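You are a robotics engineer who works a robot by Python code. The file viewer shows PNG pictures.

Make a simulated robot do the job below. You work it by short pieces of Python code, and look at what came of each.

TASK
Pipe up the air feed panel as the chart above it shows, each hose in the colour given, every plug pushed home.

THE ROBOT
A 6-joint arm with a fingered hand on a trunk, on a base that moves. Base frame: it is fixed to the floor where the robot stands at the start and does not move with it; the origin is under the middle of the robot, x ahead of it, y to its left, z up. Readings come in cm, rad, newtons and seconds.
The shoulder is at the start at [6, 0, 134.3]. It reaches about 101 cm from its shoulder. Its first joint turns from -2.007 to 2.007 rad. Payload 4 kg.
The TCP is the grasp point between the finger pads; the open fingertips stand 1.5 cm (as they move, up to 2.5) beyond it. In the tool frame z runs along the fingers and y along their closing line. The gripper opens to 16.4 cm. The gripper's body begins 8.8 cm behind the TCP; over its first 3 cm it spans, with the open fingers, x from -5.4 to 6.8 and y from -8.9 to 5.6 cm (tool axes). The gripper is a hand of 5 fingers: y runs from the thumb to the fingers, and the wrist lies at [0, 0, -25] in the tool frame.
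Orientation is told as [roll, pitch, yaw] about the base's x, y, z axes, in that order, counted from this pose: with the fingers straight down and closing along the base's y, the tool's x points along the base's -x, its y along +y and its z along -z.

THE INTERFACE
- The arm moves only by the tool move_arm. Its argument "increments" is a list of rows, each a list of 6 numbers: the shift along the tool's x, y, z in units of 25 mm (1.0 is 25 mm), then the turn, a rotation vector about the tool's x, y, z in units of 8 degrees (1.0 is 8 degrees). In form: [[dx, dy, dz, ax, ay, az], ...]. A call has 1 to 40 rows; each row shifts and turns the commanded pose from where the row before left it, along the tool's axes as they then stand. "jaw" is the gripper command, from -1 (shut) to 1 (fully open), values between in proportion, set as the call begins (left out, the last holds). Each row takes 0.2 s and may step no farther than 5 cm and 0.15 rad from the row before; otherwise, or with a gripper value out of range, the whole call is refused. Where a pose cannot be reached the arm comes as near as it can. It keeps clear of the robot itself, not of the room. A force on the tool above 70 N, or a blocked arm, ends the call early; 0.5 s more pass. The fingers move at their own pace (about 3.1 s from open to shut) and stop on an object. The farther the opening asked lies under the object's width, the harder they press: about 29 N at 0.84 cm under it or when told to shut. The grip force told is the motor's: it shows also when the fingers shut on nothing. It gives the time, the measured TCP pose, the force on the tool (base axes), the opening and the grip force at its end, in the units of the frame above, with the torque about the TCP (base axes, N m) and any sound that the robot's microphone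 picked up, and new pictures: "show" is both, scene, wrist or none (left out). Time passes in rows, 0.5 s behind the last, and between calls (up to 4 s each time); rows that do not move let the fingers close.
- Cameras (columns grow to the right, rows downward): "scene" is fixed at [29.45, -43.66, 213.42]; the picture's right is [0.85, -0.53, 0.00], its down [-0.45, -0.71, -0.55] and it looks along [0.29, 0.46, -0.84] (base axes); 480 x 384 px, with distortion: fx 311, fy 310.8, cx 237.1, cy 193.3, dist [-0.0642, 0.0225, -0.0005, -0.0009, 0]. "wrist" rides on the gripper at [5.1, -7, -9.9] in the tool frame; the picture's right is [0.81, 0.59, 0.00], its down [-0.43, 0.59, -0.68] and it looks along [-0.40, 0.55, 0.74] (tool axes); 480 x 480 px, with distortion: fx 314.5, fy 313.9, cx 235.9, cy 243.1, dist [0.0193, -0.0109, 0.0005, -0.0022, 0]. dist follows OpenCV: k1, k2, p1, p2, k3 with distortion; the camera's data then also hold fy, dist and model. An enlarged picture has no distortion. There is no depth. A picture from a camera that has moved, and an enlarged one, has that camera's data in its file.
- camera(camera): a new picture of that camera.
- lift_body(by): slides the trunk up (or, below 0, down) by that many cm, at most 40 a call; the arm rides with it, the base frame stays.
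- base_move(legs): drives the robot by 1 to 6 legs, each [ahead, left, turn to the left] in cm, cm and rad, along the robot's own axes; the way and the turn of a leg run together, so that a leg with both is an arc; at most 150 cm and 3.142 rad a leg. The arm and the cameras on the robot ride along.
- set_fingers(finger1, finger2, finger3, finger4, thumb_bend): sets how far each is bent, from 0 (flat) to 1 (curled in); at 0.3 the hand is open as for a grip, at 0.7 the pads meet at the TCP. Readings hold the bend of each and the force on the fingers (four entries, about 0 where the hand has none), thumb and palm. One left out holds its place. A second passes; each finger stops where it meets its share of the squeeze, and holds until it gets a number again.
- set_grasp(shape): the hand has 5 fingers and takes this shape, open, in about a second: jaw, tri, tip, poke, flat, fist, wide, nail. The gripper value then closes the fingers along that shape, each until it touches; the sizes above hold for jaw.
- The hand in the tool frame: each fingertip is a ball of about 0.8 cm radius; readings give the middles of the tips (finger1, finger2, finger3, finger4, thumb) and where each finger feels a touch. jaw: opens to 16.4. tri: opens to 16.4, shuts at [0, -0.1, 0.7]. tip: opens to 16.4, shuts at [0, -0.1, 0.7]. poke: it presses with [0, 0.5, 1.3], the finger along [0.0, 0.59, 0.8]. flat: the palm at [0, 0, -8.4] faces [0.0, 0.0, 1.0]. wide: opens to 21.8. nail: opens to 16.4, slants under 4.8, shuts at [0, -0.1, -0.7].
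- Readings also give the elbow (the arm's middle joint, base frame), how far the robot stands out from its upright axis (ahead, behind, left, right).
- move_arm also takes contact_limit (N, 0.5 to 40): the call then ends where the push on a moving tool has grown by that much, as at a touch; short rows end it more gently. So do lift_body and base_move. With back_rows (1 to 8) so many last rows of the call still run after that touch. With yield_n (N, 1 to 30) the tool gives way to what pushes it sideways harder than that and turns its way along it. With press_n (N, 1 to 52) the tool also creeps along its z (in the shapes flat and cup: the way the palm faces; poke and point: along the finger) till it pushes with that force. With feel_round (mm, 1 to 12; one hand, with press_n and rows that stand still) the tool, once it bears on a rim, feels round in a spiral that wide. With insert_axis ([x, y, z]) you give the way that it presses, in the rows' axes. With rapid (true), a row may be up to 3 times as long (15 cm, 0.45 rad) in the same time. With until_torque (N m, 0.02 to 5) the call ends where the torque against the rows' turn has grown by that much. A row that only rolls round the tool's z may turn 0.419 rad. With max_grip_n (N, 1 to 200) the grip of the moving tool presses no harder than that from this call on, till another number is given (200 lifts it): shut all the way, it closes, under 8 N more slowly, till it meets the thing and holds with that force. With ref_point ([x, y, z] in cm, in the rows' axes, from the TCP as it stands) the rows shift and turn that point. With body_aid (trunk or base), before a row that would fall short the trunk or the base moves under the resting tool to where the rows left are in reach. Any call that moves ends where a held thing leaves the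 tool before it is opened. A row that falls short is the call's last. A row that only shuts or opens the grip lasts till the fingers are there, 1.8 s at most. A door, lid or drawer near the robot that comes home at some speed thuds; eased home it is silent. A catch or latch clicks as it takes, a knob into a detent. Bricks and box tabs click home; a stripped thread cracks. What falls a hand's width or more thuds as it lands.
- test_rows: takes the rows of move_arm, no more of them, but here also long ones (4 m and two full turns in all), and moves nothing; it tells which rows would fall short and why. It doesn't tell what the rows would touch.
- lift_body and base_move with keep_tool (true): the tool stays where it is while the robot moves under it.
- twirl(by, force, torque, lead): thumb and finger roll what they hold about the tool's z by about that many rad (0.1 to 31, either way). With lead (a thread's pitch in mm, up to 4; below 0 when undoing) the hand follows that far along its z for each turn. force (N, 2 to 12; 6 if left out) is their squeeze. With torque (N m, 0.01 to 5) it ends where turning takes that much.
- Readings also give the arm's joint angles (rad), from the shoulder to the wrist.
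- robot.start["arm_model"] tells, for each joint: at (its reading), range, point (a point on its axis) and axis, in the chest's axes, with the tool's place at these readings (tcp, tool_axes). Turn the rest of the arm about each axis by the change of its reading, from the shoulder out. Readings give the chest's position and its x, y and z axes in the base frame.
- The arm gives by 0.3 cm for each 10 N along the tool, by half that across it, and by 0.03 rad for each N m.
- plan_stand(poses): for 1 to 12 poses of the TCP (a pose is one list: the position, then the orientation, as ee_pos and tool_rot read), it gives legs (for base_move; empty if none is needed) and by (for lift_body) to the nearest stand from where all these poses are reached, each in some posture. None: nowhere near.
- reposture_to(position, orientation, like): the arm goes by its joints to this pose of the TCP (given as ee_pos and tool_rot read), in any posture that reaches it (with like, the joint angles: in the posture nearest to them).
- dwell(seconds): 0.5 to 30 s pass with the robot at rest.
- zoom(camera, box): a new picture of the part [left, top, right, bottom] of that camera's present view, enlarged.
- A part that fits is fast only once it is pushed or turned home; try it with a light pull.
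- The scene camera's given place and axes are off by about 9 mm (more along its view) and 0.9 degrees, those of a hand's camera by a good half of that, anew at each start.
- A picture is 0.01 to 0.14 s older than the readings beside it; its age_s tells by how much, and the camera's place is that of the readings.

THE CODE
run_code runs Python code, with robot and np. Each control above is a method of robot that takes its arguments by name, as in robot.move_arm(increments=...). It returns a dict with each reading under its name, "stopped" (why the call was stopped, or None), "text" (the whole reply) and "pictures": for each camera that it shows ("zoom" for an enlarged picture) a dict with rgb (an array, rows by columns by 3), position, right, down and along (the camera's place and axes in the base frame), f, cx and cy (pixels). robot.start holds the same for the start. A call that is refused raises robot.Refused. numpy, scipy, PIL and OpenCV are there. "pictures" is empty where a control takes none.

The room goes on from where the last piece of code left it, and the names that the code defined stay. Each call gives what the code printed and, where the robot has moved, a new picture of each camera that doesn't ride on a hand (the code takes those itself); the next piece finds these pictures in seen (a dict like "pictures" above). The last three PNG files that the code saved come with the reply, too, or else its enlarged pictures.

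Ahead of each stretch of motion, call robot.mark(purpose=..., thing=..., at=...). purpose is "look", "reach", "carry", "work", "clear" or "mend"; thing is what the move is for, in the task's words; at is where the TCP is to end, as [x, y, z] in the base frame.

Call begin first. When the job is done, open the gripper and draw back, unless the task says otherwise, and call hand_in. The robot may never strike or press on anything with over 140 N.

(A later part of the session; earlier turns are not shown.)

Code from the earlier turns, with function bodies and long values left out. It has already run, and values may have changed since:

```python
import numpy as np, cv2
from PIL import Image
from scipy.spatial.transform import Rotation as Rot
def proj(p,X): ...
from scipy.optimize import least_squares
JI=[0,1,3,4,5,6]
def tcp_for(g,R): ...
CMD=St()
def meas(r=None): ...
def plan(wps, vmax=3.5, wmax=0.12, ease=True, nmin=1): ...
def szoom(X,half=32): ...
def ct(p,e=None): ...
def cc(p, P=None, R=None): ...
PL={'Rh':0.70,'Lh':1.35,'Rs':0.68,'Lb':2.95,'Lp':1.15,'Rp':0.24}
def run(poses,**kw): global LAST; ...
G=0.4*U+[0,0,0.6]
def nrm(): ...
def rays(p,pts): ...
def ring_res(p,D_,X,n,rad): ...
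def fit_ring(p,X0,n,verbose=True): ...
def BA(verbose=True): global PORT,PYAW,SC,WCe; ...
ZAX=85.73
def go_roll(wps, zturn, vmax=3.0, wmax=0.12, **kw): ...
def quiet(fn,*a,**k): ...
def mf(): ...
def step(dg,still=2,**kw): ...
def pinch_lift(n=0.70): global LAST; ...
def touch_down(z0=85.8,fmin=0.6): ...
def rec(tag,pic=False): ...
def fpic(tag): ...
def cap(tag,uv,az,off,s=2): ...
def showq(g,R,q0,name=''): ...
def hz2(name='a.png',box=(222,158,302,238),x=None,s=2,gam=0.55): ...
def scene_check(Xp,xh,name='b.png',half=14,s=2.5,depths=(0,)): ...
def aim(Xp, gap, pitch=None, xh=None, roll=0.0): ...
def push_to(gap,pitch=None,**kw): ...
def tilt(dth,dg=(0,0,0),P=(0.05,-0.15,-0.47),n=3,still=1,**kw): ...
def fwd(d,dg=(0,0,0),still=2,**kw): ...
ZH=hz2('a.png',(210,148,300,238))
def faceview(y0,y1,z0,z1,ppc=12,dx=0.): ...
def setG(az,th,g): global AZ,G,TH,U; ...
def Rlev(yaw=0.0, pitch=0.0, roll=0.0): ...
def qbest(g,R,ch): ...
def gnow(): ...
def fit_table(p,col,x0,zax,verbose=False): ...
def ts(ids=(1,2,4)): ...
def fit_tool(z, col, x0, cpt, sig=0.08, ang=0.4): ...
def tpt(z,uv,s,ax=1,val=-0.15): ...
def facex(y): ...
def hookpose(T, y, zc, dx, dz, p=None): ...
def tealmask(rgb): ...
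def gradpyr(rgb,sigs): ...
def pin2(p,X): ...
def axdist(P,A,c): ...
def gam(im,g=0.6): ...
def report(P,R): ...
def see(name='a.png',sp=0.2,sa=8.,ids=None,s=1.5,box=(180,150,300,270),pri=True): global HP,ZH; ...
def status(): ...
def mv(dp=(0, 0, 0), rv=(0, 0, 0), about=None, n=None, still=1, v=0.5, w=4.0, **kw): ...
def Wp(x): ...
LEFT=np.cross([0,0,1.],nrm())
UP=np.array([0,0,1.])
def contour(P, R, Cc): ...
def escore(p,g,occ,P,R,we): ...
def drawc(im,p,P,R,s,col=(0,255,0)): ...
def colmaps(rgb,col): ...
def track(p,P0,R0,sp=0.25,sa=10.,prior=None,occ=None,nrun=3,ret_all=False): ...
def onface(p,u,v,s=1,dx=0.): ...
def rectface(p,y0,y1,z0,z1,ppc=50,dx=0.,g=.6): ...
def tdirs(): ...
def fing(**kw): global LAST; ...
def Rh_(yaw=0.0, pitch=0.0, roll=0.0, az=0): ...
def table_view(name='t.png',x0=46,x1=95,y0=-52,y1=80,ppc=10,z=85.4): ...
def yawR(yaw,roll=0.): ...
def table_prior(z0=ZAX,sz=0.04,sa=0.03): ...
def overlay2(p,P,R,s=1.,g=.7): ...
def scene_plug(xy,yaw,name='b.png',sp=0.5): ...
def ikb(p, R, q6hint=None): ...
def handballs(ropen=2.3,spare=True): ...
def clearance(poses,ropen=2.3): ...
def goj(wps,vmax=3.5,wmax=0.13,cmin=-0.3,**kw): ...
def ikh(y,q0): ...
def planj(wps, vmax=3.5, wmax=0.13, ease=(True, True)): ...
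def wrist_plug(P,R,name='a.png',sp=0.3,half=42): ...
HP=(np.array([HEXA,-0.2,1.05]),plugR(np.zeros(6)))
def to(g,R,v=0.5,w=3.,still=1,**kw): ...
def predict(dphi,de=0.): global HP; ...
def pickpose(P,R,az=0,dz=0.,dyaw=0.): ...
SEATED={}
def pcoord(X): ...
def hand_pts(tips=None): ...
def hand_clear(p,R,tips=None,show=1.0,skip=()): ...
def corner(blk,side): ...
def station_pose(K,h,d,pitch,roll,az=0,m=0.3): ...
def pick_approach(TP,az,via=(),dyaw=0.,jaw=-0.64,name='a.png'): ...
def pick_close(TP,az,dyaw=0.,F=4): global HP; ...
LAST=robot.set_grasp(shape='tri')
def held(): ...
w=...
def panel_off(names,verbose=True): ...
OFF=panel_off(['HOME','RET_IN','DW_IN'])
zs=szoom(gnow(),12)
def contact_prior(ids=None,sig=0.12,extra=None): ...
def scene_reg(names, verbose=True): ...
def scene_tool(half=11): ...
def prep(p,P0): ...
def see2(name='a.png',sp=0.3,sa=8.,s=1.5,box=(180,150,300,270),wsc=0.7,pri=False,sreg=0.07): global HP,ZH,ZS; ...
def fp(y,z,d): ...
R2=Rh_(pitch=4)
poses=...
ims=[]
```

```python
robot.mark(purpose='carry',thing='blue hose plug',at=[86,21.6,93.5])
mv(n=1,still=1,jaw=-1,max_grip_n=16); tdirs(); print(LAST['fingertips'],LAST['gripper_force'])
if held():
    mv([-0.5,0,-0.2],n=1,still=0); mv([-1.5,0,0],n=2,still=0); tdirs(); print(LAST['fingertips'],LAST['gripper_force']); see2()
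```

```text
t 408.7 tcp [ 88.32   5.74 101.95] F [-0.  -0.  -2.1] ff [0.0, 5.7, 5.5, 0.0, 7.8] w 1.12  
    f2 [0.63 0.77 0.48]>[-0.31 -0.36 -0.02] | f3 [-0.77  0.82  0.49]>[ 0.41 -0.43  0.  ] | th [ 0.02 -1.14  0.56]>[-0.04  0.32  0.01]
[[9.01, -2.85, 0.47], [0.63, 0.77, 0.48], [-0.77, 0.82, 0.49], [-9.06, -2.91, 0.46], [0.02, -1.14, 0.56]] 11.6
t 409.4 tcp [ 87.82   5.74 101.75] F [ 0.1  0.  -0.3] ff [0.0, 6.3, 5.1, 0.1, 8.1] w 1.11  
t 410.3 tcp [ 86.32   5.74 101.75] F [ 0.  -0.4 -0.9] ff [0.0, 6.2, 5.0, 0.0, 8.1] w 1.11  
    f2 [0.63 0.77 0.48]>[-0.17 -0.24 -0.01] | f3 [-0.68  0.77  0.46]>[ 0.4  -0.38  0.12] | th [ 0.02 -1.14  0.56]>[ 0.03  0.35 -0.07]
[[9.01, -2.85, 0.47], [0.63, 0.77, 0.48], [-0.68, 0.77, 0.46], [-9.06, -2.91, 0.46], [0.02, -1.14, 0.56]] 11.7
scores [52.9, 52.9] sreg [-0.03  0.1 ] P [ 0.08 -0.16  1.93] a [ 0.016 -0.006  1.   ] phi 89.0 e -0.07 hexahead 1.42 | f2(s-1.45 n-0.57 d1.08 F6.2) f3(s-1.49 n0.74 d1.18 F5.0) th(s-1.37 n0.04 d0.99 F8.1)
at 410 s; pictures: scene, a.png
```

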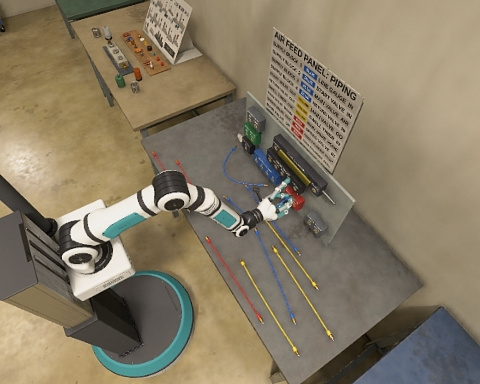

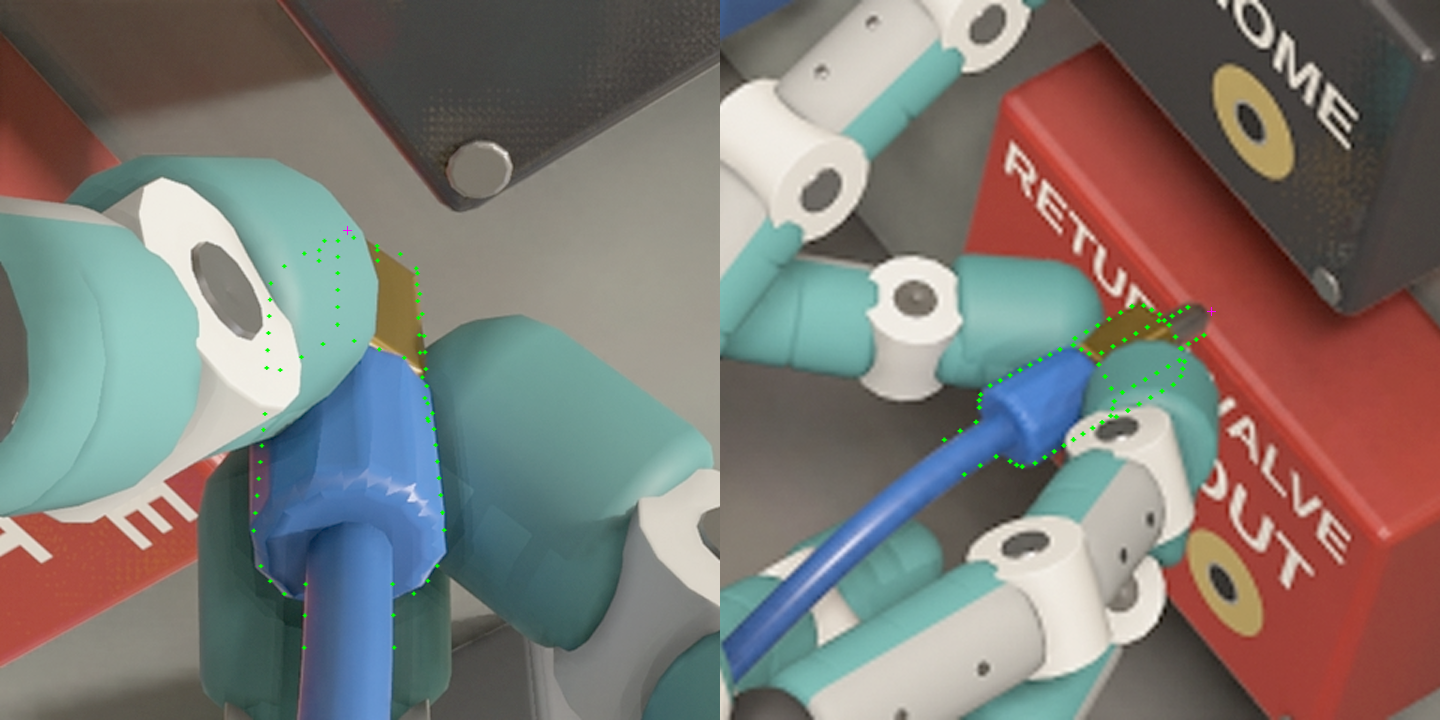

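```python
def ins_pose(nm,gap,roll,az=0,tiltv=(0,0),hp=None,off=None):
    # hand pose with the plug on the port's axis and the pin's end gap cm before the face
    P,Rp=HP if hp is None else hp; a=Rp[:,0]; R=Rh_(roll=roll,az=az); c=np.cross(R@a,nrm()); R=Rot.from_rotvec(c/max(np.linalg.norm(c),1e-9)*np.arcsin(np.linalg.norm(c))).as_matrix()@R
    X=PORT[nm]+(OFF if off is None else off)-gap*nrm(); return X-R@(P+PL['Lp']*a-G),R
for roll in (35,45,58):
    g,R=ins_pose('S4',-1.0,roll); print(roll,hand_clear(tcp_for(g,R)-OFF,R,show=2.5),np.degrees(ikb(tcp_for(g,R),R)[0][JI]).round(0))
g,R=ins_pose('S4',1.2,45)
goj([(np.array([85.2,14,98.5]),0.6),(g,R)],vmax=2.5); status(); tdirs()
OFF=panel_off(['S3','S2','DOWN','GO']); see2()
w=robot.camera(camera='wrist')['pictures']['wrist']; Image.fromarray(gam(cv2.resize(w['rgb'],None,fx=2,fy=2,interpolation=cv2.INTER_CUBIC),.7)).save('w.png')
```

```text
35 {'f1-MAIN': 0.48, 'th-SUPPLY': 0.54, 'f2-SUPPLY': 0.62, 'f3-SUPPLY': 0.66, 'f4-TABLE': 1.78} [ -3.  71.  85.   3. -65. 124.]
45 {'f1-MAIN': 0.52, 'th-SUPPLY': 0.54, 'f2-SUPPLY': 0.62, 'f3-SUPPLY': 0.66, 'f4-SUPPLY': 2.23, 'f3-TABLE': 2.3} [ -3.  72.  85.   2. -65. 134.]
58 {'th-SUPPLY': 0.54, 'f2-SUPPLY': 0.62, 'f3-SUPPLY': 0.66, 'f4-SUPPLY': 0.88, 'f1-MAIN': 1.2, 'f3-TABLE': 2.23} [ -3.  72.  85.   2. -66. 147.]
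rows 10 margin 11 end q [ -3.  70.  90.   3. -69. 134.] table 3.0 2.1 face 3.0 2.6
t 412.9 g [86.83  21.731 93.591] dp [-0.032  0.113 -0.03 ] dr [-0.1   0.1  -0.27] F [0.5, 0.6, -1.2]
  > touch: [-, [0.41, 0.48, 0.54], [-0.28, 0.44, 0.44], -, [-0.1, -0.81, 0.45]]
t 412.9 tcp [86.24 21.47 93.49] F [ 0.5  0.6 -1.2] ff [0.0, 6.9, 6.1, 0.0, 9.1] w 1.04  
    f2 [0.63 0.77 0.48]>[-0.22 -0.29  0.06] | f3 [-0.64  0.62  0.55]>[ 0.36 -0.18 -0.11] | th [ 0.02 -1.14  0.56]>[-0.12  0.33 -0.11]
Traceback (most recent call last):
  File "code198", line 9, in <module>
    OFF=panel_off(['S3','S2','DOWN','GO']); see2()
  File "code187", line 5, in panel_off
    z_=cc(robot.zoom(camera='wrist',box=[int(uv[0]-h),int(uv[1]-h),int(uv[0]+h),int(uv[1]+h)])['pictures']['zoom']); X_,_=fit_ring(z_,PORT[nm],nrm(),False)
                                                                                                                          ~~~~~~~~^^^^^^^^^^^^^^^^^^^^^^^^^
  File "code52", line 5, in fit_ring
    pts=ring_edges(p,X,n,0.95,w_);D_=rays(p,pts)
                                     ~~~~^^^^^^^
  File "code51", line 20, in rays
    K,d=Kd(p);x=cv2.undistortPoints(pts.reshape(-1,1,2).astype(float),K,d)[:,0];return np.c_[x,np.ones(len(x))]@camR(p).T
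                ~~~~~~~~~~~~~~~~~~~^^^^^^^^^^^^^^^^^^^^^^^^^^^^^^^^^^^^^^^
cv2.error: OpenCV(4.12.0) /io/opencv/modules/calib3d/src/undistort.dispatch.cpp:347: error: (-215:Assertion failed) CV_IS_MAT(_src) && CV_IS_MAT(_dst) && (_src->rows == 1 || _src->cols == 1) && (_dst->rows == 1 || _dst->cols == 1) && _src->cols + _src->rows - 1 == _dst->rows + _dst->cols - 1 && (CV_MAT_TYPE(_src->type) == CV_32FC2 || CV_MAT_TYPE(_src->type) == CV_64FC2) && (CV_MAT_TYPE(_dst->type) == CV_32FC2 || CV_MAT_TYPE(_dst->type) == CV_64FC2) in function 'cvUndistortPointsInternal'
at 413 s; pictures: scene, 838_zoom.png, 839_zoom.png, 840_zoom.png
```

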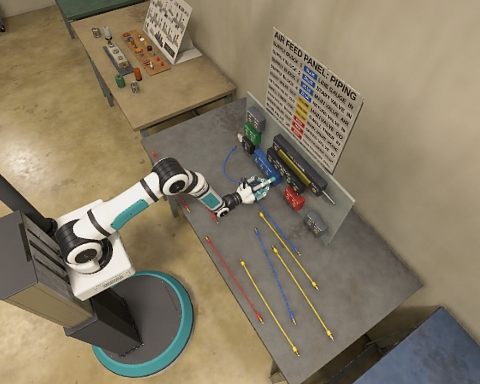

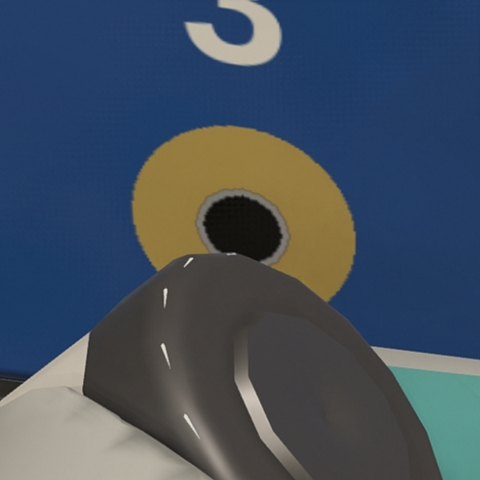

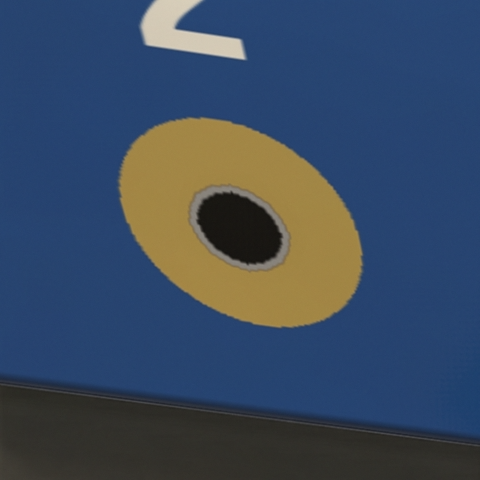

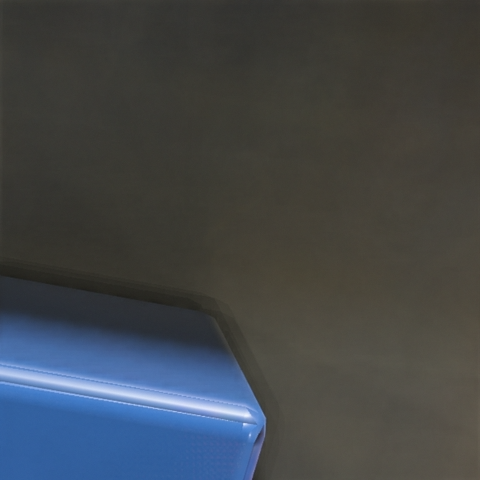

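```python
def panel_off(names=None,verbose=True,off0=None):
    pc=cc(robot.camera(camera='wrist')['pictures']['wrist']); o=np.array(pc['position']); A=[];b=[];txt=[]; off0=OFF if off0 is None else off0
    for nm in (names or PORT):
        X0=PORT[nm]+off0; D=np.linalg.norm(X0-o); dep=(X0-o)@pc['along']
        if nm in SEATED or dep<3 or D>30: continue
        uv=proj(pc,X0)[0]
        if uv.min()<14 or uv.max()>466 or dep/D<0.62: continue
        h=int(max(40,1.6*pc['f']/dep)); uv=np.clip(uv,h,480-h).astype(int)
        z_=cc(robot.zoom(camera='wrist',box=[int(uv[0]-h),int(uv[1]-h),int(uv[0]+h),int(uv[1]+h)])['pictures']['zoom'])
        try: X_,pts=fit_ring(z_,X0,nrm(),False)
        except Exception: continue
        r=np.abs(ring_res(z_,rays(z_,pts),X_,nrm(),0.95)); c=proj(z_,X_)[0]; good=pts[r<0.012]; cov=len(set((np.arctan2(*(good-c).T)//(np.pi/12)).astype(int)))/24
        if cov<0.45 or np.linalg.norm(X_-X0)>1.2: continue
        u=(X_-o)/np.linalg.norm(X_-o); k=1 if cov>0.8 else 2; Wm=((np.eye(3)-np.outer(u,u))/np.hypot(0.02,0.002*D)+np.outer(u,u)/(0.012*D))/k; A.append(Wm); b.append(Wm@(X_-PORT[nm])); txt.append('%s %s %.0f%%'%(nm,(X_-PORT[nm]).round(2),cov*100))
    if not A: print('no rings seen'); return off0
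    A=np.vstack(A+[np.eye(3)/0.25]);b=np.concatenate(b+[off0/0.25]); s=least_squares(lambda x:A@x-b,off0,loss='soft_l1'); sd=np.sqrt(np.diag(np.linalg.inv(A.T@A)))
    if verbose: print(' | '.join(txt),'=> off',s.x.round(2),'sd',sd.round(2))
    return s.x
def wpic(name='w.png',s=2):
    w=robot.camera(camera='wrist')['pictures']['wrist']; Image.fromarray(gam(cv2.resize(w['rgb'],None,fx=s,fy=s,interpolation=cv2.INTER_CUBIC),.7)).save(name)
def miss(nm):
    e=Wp(HP[0]+PL['Lp']*HP[1][:,0])-PORT[nm]-OFF; a=CMD.R@HP[1][:,0]; print('pin end: gap %.2f left %.2f up %.2f | tilt left %.1f up %.1f'%(-e@nrm(),e@LEFT,e[2],np.degrees(a@LEFT),np.degrees(a[2])))
OFF=panel_off(); see2(); miss('S4'); wpic()
```

```text
S2 [-0.02 -0.05  0.17] 100% | S3 [-0.03 -0.03  0.19] 71% | S4 [-0.03 -0.01  0.2 ] 79% => off [ 0.01 -0.02  0.16] sd [0.09 0.05 0.06]
scores [41.2, 41.2] sreg [-0.06 -0.12] P [ 0.14 -0.31  1.56] a [-0.053  0.063  0.997] phi 85.3 e -0.19 hexahead 1.00 | f2(s-1.03 n-0.43 d1.23 F6.9) f3(s-0.90 n0.83 d1.30 F6.1) th(s-1.04 n0.17 d0.78 F9.1)
pin end: gap 1.60 left 0.06 up -0.01 | tilt left -0.0 up -5.6
at 413 s; pictures: a.png, w.png
```

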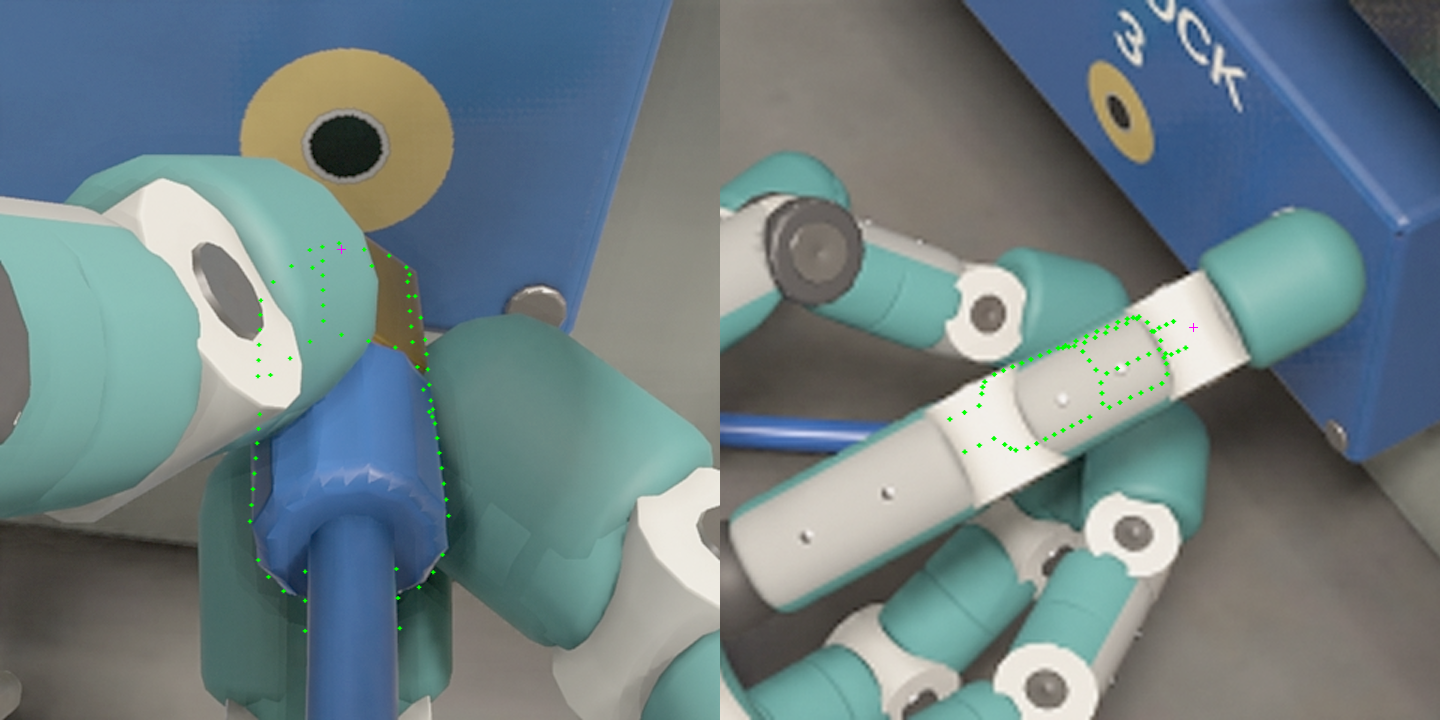

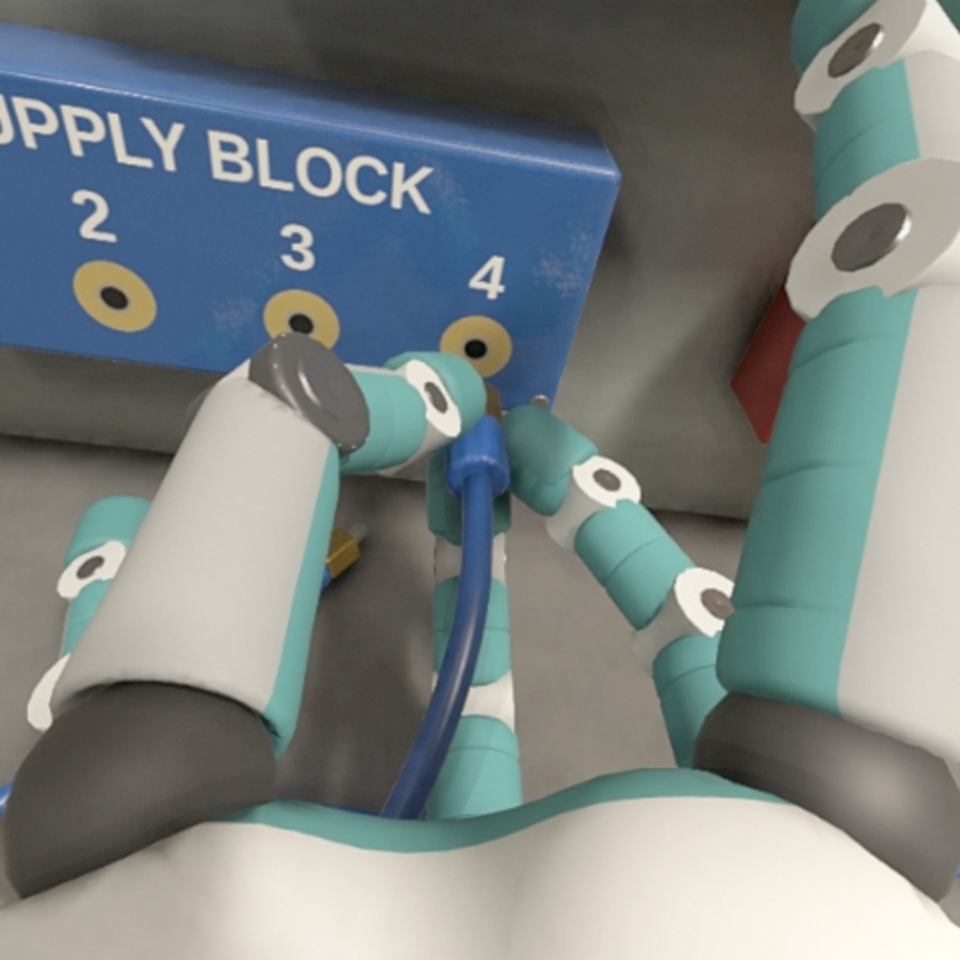

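```python
CAX=np.array([0.05,-0.15,0.52])
def see1(name='a.png',s=1.5,sp=0.12,sa=4.,c=None,sig=0.04):
    global HP,ZH
    c=CAX if c is None else c
    ZH=ct(robot.zoom(camera='wrist',box=[180,150,300,270])['pictures']['zoom']); rs=track(ZH,HP[0],HP[1],sp,sa,lambda P,R:0.5*(axdist(P,R[:,:,0],c)[0]/sig)**2,ret_all=True)
    print('scores',[round(r[0],1) for r in rs],end=' '); HP=(rs[0][1],rs[0][2]); print('P',HP[0].round(2),'a',HP[1][:,0].round(3)); im=overlay2(ZH,*HP,s,.6)
    if name: Image.fromarray(im).save(name)
    return im
a=np.array([0.016,-0.006,1.]); a/=np.linalg.norm(a); c_=np.cross(HP[1][:,0],a); HP=(np.array([0.08,-0.16,1.93]),Rot.from_rotvec(c_).as_matrix()@HP[1]); see1(s=2); miss('S4')
```

```text
scores [29.3, 29.3, 29.2] P [ 0.03 -0.12  1.9 ] a [-0.032  0.038  0.999]
pin end: gap 1.25 left 0.01 up -0.19 | tilt left 0.1 up -3.7
at 413 s; pictures: a.png
```

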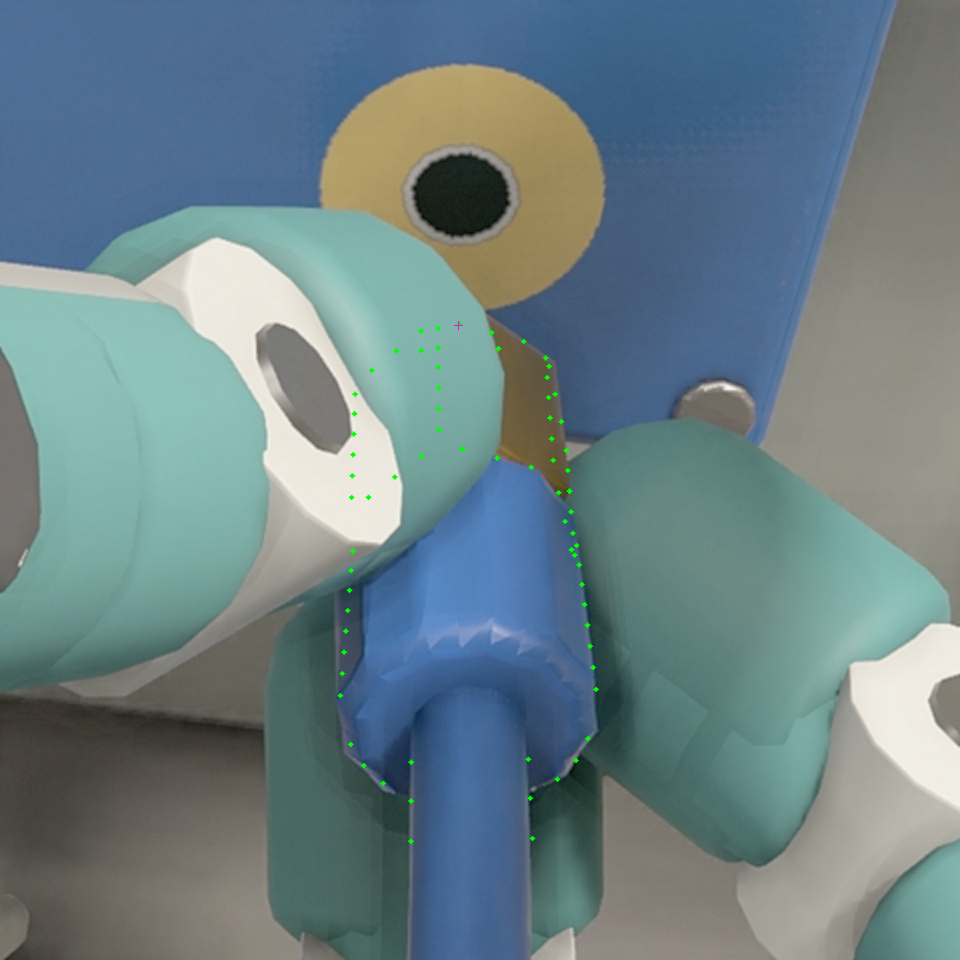

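```python
def seta(P,a):
    global HP
    a=np.array(a,float); a/=np.linalg.norm(a); HP=(np.array(P,float),Rot.from_rotvec(np.cross(HP[1][:,0],a)).as_matrix()@HP[1])
seta([0.05,-0.14,1.91],[-0.012,0.018,1]); HI=HP
robot.mark(purpose='work',thing='blue hose plug into SUPPLY 4',at=[88.5,21.5,93.6])
to(*ins_pose('S4',0.15,45),v=0.5,still=2); F0=mf()
for gap in (-0.1,-0.3,-0.5):
    to(*ins_pose('S4',gap,45,hp=HI),still=2); f=mf()-F0; print('   gap',gap,'dF',f.round(1),LAST['torque'])
    if f[0]<-6 or not held(): break
see1()
```

```text
t 414.1 tcp [87.34 21.48 93.52] F [ 0.1  0.2 -0. ] ff [0.1, 6.9, 6.1, 0.1, 9.0] w 1.04  
t 414.9 tcp [87.59 21.49 93.52] F [-0.1 -0.2 -0.4] ff [0.0, 7.0, 6.0, 0.1, 9.2] w 1.04  
   gap -0.1 dF [-0.2 -0.4 -0.4] [0.01, -0.01, -0.03]
t 415.7 tcp [87.79 21.49 93.52] F [-1.3 -0.7 -1.4] ff [0.0, 8.8, 8.1, 0.0, 11.0] w 1.04  
   gap -0.3 dF [-1.4 -0.9 -1.4] [-0.02, 0.01, -0.07]
t 416.4 tcp [87.99 21.49 93.52] F [-4.5 -1.4 -1.8] ff [0.1, 9.9, 8.5, 0.0, 11.6] w 1.05  
   gap -0.5 dF [-4.6 -1.5 -1.8] [-0.01, -0.01, -0.04]
scores [24.7, 24.7, 24.2] P [ 0.03 -0.13  2.  ] a [-0.01   0.016  1.   ]
at 416 s; pictures: scene, a.png
```

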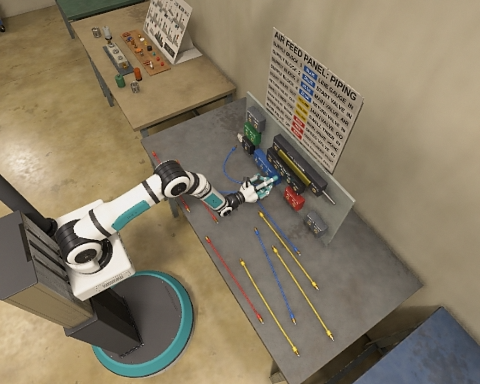

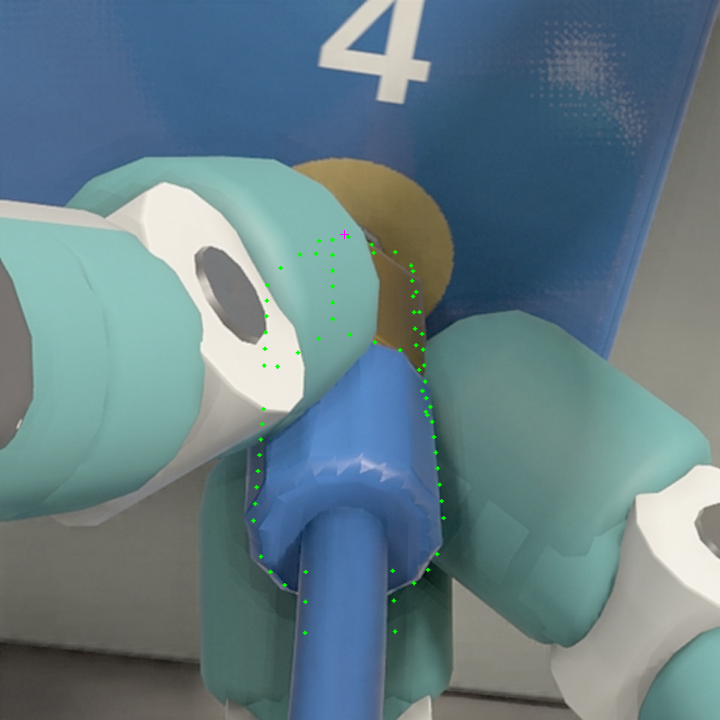

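```python
OFF=OFF+np.array([0,-0.04,-0.05])
for gap in (-0.7,-0.9,-1.1):
    to(*ins_pose('S4',gap,45,hp=HI),still=2,max_grip_n=200); f=mf()-F0; print('   gap',gap,'dF',f.round(1),LAST['torque'],LAST['gripper_force'],meas()[0],panel_off(['S2','S3'],False).round(2))
    if f[0]<-11 or not held(): break
see1()
```

```text
t 417.1 tcp [88.19 21.45 93.47] F [-6.  -1.1 -1.4] ff [0.0, 18.5, 16.4, 0.0, 25.3] w 1.12  
   gap -0.7 dF [-6.1 -1.2 -1.4] [-0.02, 0.0, -0.01] 28.8 [87.99 21.41 93.4 ] [ 0.13 -0.03  0.21]
t 417.8 tcp [88.39 21.46 93.47] F [-7.1 -0.9 -1.6] ff [0.0, 18.7, 16.4, 0.0, 25.6] w 1.12  
   gap -0.9 dF [-7.2 -1.  -1.6] [0.0, 0.0, -0.02] 29.0 [88.04 21.42 93.4 ] [ 0.24 -0.06  0.23]
t 418.5 tcp [88.59 21.46 93.47] F [-10.1  -1.8  -1.5] ff [0.1, 19.0, 16.5, 0.0, 26.6] w 1.15  
   gap -1.1 dF [-10.2  -2.   -1.5] [0.01, -0.02, -0.04] 29.2 [88.09 21.59 93.31] [ 0.35 -0.08  0.25]
scores [25.9, 25.9, 25.9] P [ 0.07 -0.1   1.81] a [-0.011  0.038  0.999]
at 419 s; pictures: scene, a.png
```

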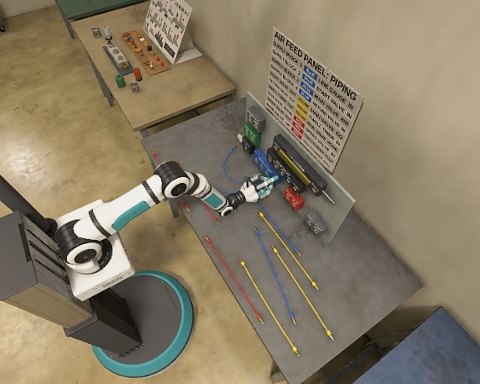

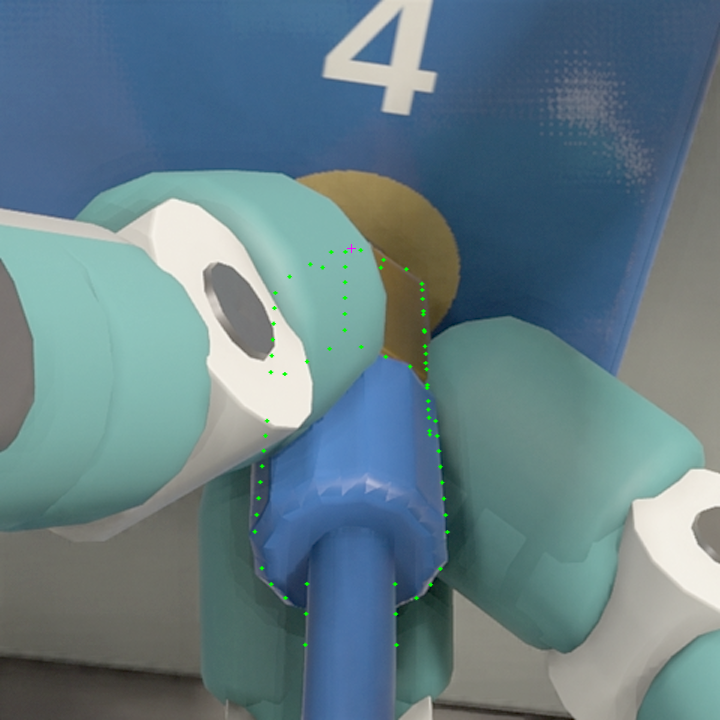

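```python
ims=[]
for gap in (-1.3,-1.5):
    to(*ins_pose('S4',gap,45,hp=HI),still=2); f=mf()-F0; print('   gap',gap,'dF',f.round(1),LAST['torque'],LAST['gripper_force'],meas()[0]); tdirs()
    if not held(): break
    ims.append(see1(name=None))
    if f[0]<-18: break
Image.fromarray(np.hstack(ims)).save('a.png')
```

```text
t 419.2 tcp [88.79 21.46 93.47] F [-8.7 -1.  -1.1] ff [0.1, 18.8, 16.7, 0.1, 26.4] w 1.11  
   gap -1.3 dF [-8.8 -1.2 -1. ] [0.03, 0.0, -0.01] 29.2 [88.38 21.5  93.32]
    f2 [0.46 0.85 0.49]>[-0.05 -0.38  0.02] | f3 [-0.75  0.7   0.49]>[ 0.44 -0.39  0.03] | th [-0.03 -1.03  0.43]>[ 0.05  0.24 -0.08]
scores [26.3, 26.3, 26.2] P [ 0.08 -0.08  1.78] a [-0.016  0.058  0.998]
t 420.0 tcp [88.99 21.46 93.47] F [-10.1  -1.   -1. ] ff [0.1, 19.2, 16.5, 0.1, 26.3] w 1.12  ['heard: snap']
   gap -1.5 dF [-10.2  -1.1  -1. ] [-0.01, -0.04, -0.01] 28.9 [88.7  21.54 93.35]
    f2 [0.46 0.85 0.49]>[-0.11 -0.38 -0.03] | f3 [-0.75  0.7   0.49]>[ 0.44 -0.39 -0.03] | th [-0.03 -1.03  0.43]>[ 0.04  0.26 -0.08]
scores [26.9, 26.9, 26.8] P [ 0.06 -0.05  1.75] a [-0.029  0.078  0.997]
at 420 s; pictures: scene, a.png
```

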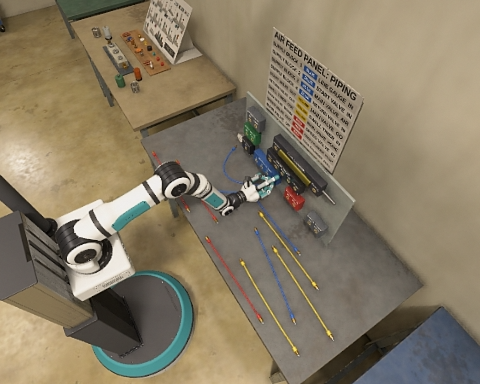

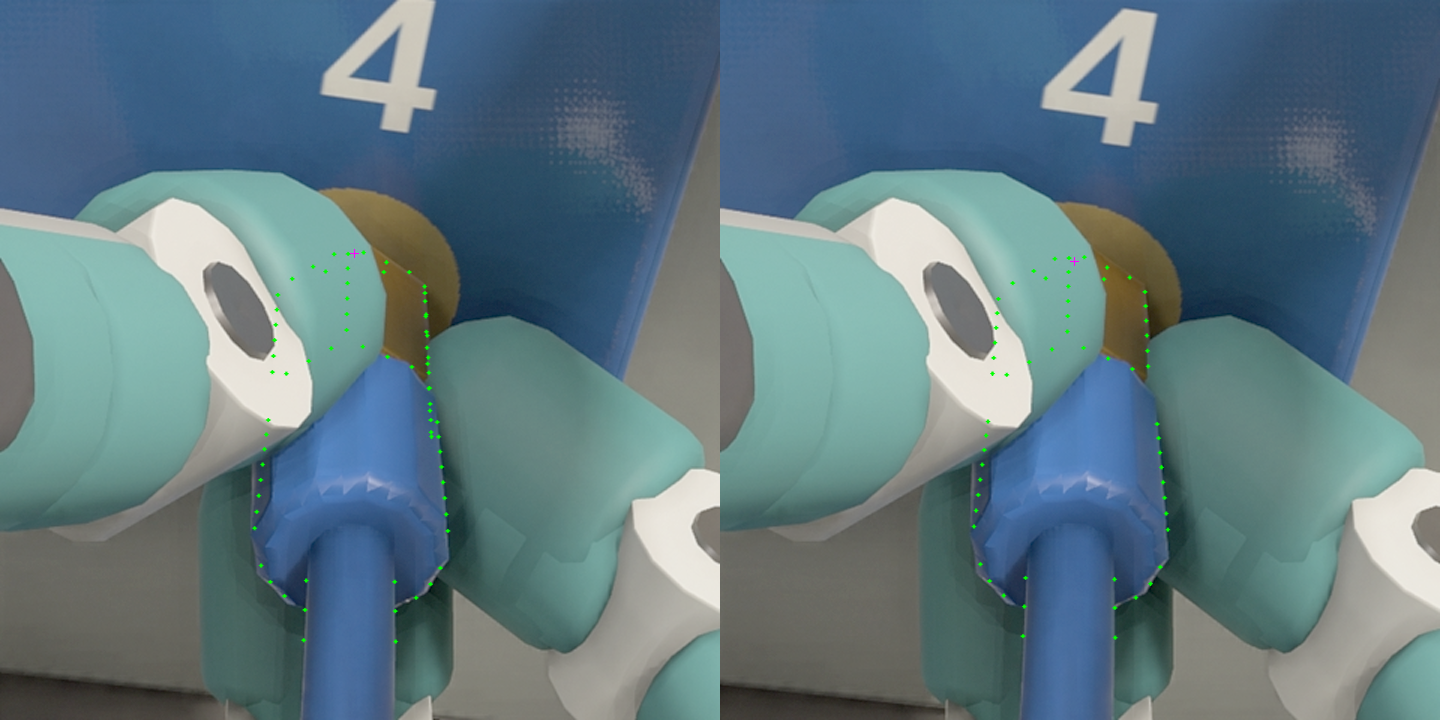

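```python
ims=[]
for gap in (-1.7,-1.9):
    to(*ins_pose('S4',gap,45,hp=HI),still=2); f=mf()-F0; print('   gap',gap,'dF',f.round(1),LAST['torque'],LAST['gripper_force'],meas()[0]); tdirs()
    if not held(): break
    ims.append(see1(name=None))
    if f[0]<-14: break
Image.fromarray(np.hstack(ims)).save('a.png'); print(panel_off(['S2','S3']))
```

```text
t 420.7 tcp [89.19 21.47 93.47] F [-13.8  -0.6  -0.8] ff [0.0, 19.7, 16.1, 0.0, 27.3] w 1.12  
   gap -1.7 dF [-13.9  -0.8  -0.7] [0.02, -0.01, -0.03] 29.1 [88.73 21.55 93.34]
    f2 [0.63 0.74 0.46]>[-0.18 -0.23  0.  ] | f3 [-0.75  0.7   0.49]>[ 0.47 -0.38  0.05] | th [-0.03 -1.03  0.43]>[0.12 0.21 0.  ]
scores [26.2, 26.2, 26.2] P [ 0.07 -0.06  1.75] a [-0.022  0.073  0.997]
t 421.4 tcp [89.39 21.47 93.47] F [-17.8  -1.1   0.5] ff [0.1, 20.3, 18.4, 0.0, 29.0] w 1.15  
   gap -1.9 dF [-17.9  -1.3   0.6] [0.0, -0.04, -0.02] 29.4 [88.75 21.51 93.42]
    f2 [0.51 0.85 0.39]>[-0.1  -0.33  0.01] | f3 [-0.67  0.72  0.39]>[ 0.38 -0.5   0.15] | th [-0.03 -1.03  0.43]>[ 0.01  0.21 -0.05]
scores [25.2, 24.7, 24.7] P [ 0.09 -0.06  1.7 ] a [-0.02   0.079  0.997]
S2 [ 0.67 -0.06  0.23] 100% => off [ 0.62 -0.09  0.26] sd [0.12 0.08 0.08]
[ 0.619 -0.09   0.26 ]
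at 421 s; pictures: scene, a.png
```

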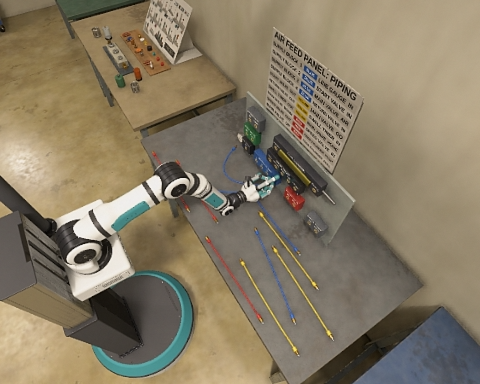

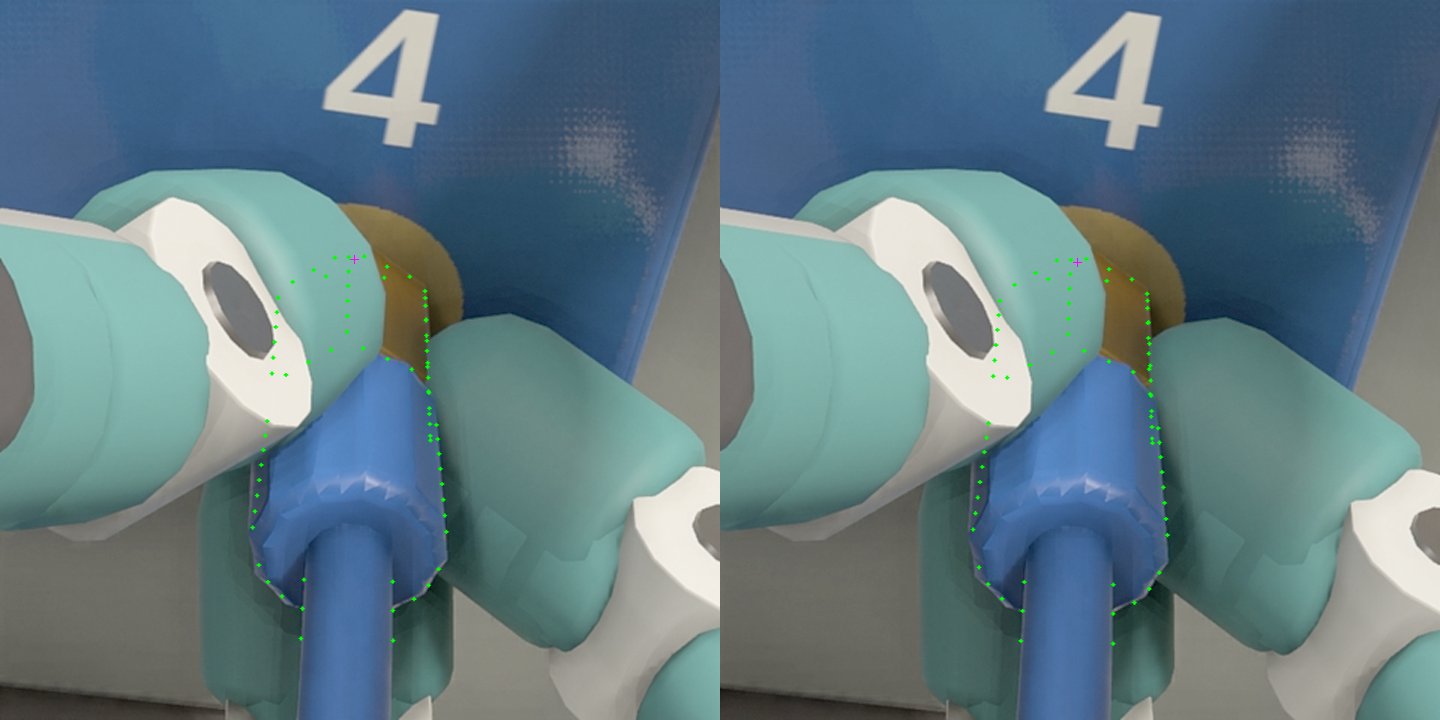

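```python
to(*ins_pose('S4',-1.05,45,hp=HI),v=0.45,still=2); print('pull',(mf()-F0).round(1),meas()[0])
robot.mark(purpose='clear',thing='blue hose',at=[78,20,96])
to(*ins_pose('S4',-1.2,45,hp=HI),still=3,jaw=-0.62); tdirs()
SEATED['S4']='blue'
mv(-4*nrm(),v=1.5,still=0); mv(-6*nrm()+[0,-1.5,1.5],v=2,still=0,jaw=-0.5); tdirs(); wpic()
zs=szoom(PORT['S4']-3*nrm(),24); Image.fromarray(gam(cv2.resize(zs['rgb'],None,fx=2,fy=2,interpolation=cv2.INTER_CUBIC),.8)).save('a.png'); table_view();
```

```text
t 422.5 tcp [88.54 21.46 93.47] F [-0.5  0.5 -1.7] ff [0.0, 16.1, 15.8, 0.1, 22.6] w 1.11  
pull [-0.6  0.4 -1.7] [88.59 21.62 93.39]
t 424.5 tcp [88.69 21.46 93.47] F [-1.1  0.1 -0.2] ff [0.0, 0.3, 0.1, 0.1, 0.0] w 3.07  
    f2 [1.32 1.91 0.72]>[-0.45  0.07  0.88] | f3 [-1.36  1.91  0.71]>None | th [ 0.04 -2.4   0.7 ]>None
t 425.5 tcp [84.69 21.41 93.47] F [-0.2 -0.2  0.9] ff [0.0, 0.0, 0.0, 0.1, 0.0] w 3.06  
Traceback (most recent call last):
  File "code205", line 5, in <module>
    mv(-4*nrm(),v=1.5,still=0); mv(-6*nrm()+[0,-1.5,1.5],v=2,still=0,jaw=-0.5); tdirs(); wpic()
                                ~~^^^^^^^^^^^^^^^^^^^^^^^^^^^^^^^^^^^^^^^^^^^^
  File "code149", line 10, in mv
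    if quiet(check,poses)<0.02: raise RuntimeError('margin')
                                ^^^^^^^^^^^^^^^^^^^^^^^^^^^^
RuntimeError: margin
at 425 s; pictures: scene
```

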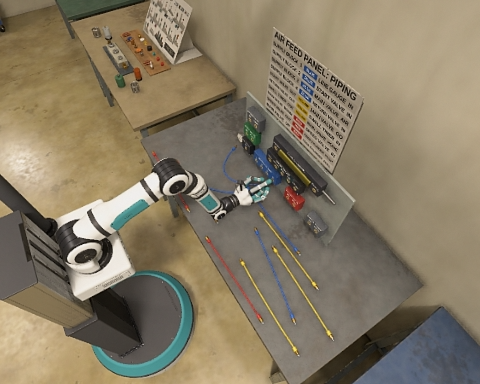

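```python
mv(-5.5*nrm()+[0,-1.5,1.5],rv=10*LEFT,v=1.8,still=0,jaw=-0.55); tdirs(); wpic()
zs=szoom(PORT['S4']-3*nrm(),24); Image.fromarray(gam(cv2.resize(zs['rgb'],None,fx=2,fy=2,interpolation=cv2.INTER_CUBIC),.8)).save('a.png'); table_view();
```

```text
t 426.7 tcp [79.19 19.84 94.97] F [-1.2  0.4  0.5] ff [0.1, 0.1, 0.0, 0.0, 0.0] w 3.64  
    f2 [1.6  2.12 0.67]>None | f3 [-1.66  2.1   0.78]>None | th [-0.01 -2.73  0.67]>None
at 427 s; pictures: scene, w.png, a.png, t.png
```

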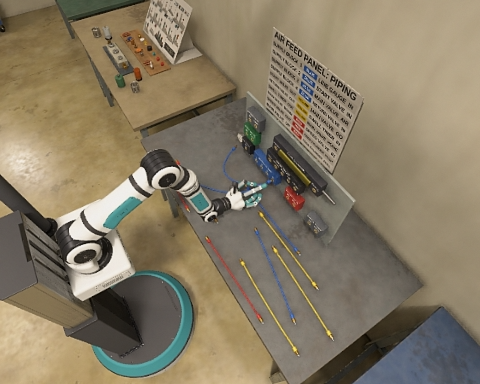

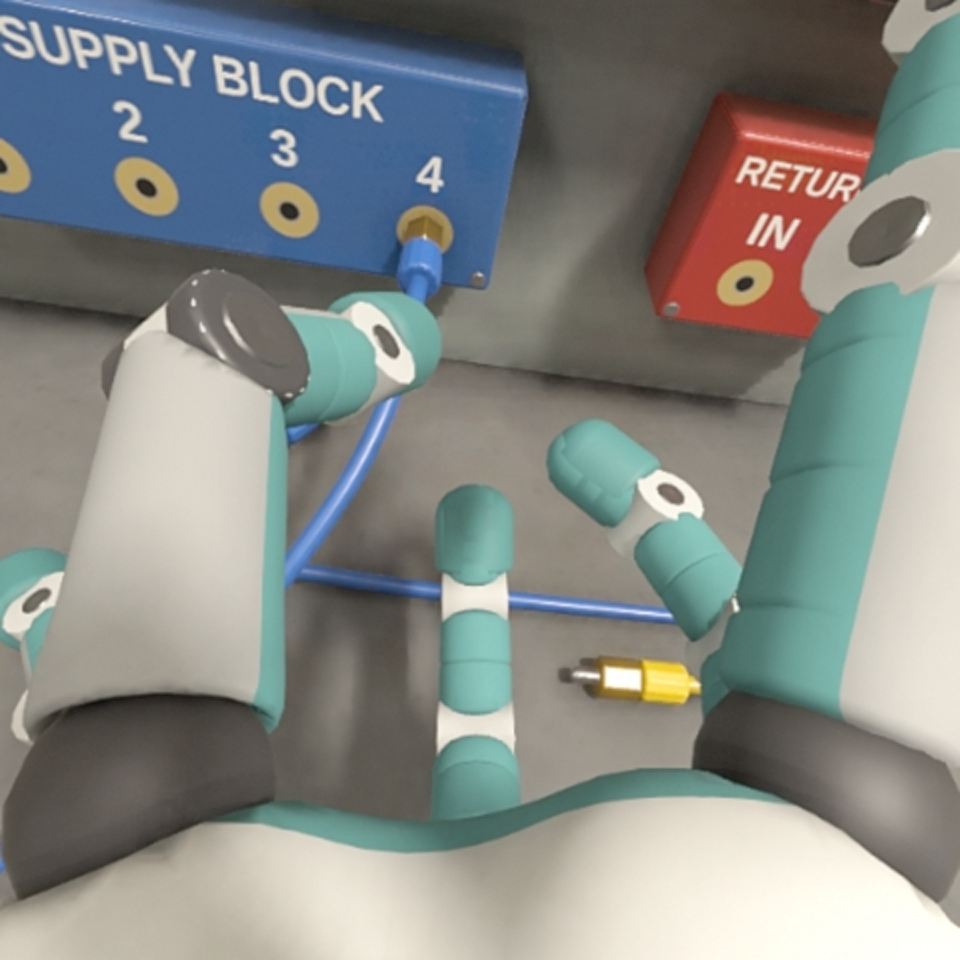

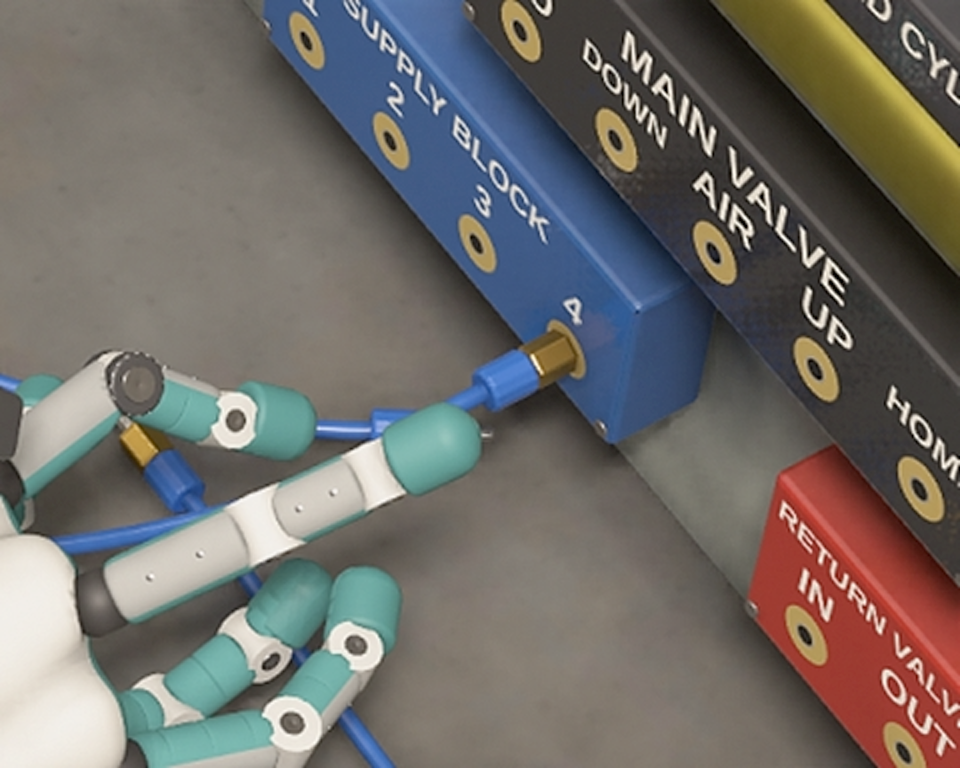

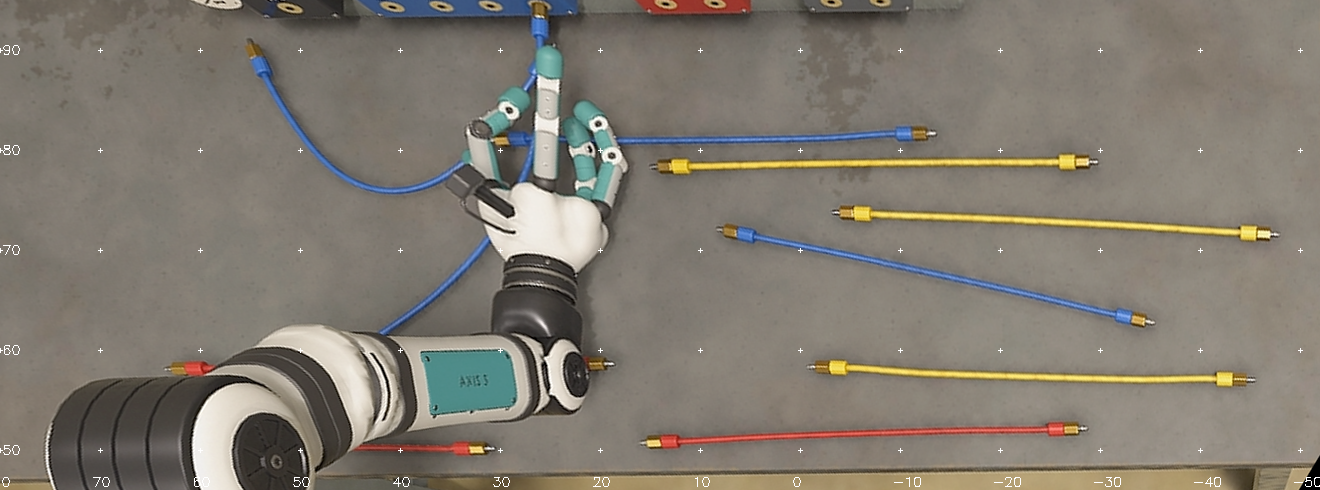

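```python
g,R=pickpose(np.array([58.5,46,ZAX]),yawR(128),0,7.)
robot.mark(purpose='reach',thing='blue hose, second plug',at=tcp_for(g-[0,0,7],R).round(1).tolist())
goj([(np.array([72,24,101]),0.25),(np.array([62,40,98]),0.9),(g,R)],jaw=-0.64)
w=cc(robot.camera(camera='wrist')['pictures']['wrist']); wpic(); table_view(y0=10,y1=80,ppc=14);
```

```text
rows 27 margin 15 end q [-28.  43.  94.  -0.  44. -10.] table 4.1 6.9 face 9.2 24.1
t 432.5 g [59.545 44.768 92.799] dp [ 0.119 -0.051 -0.08 ] dr [ 0.1  -0.22  0.03] F [-0.8, 0.5, 0.2]
at 432 s; pictures: scene, w.png, t.png
```

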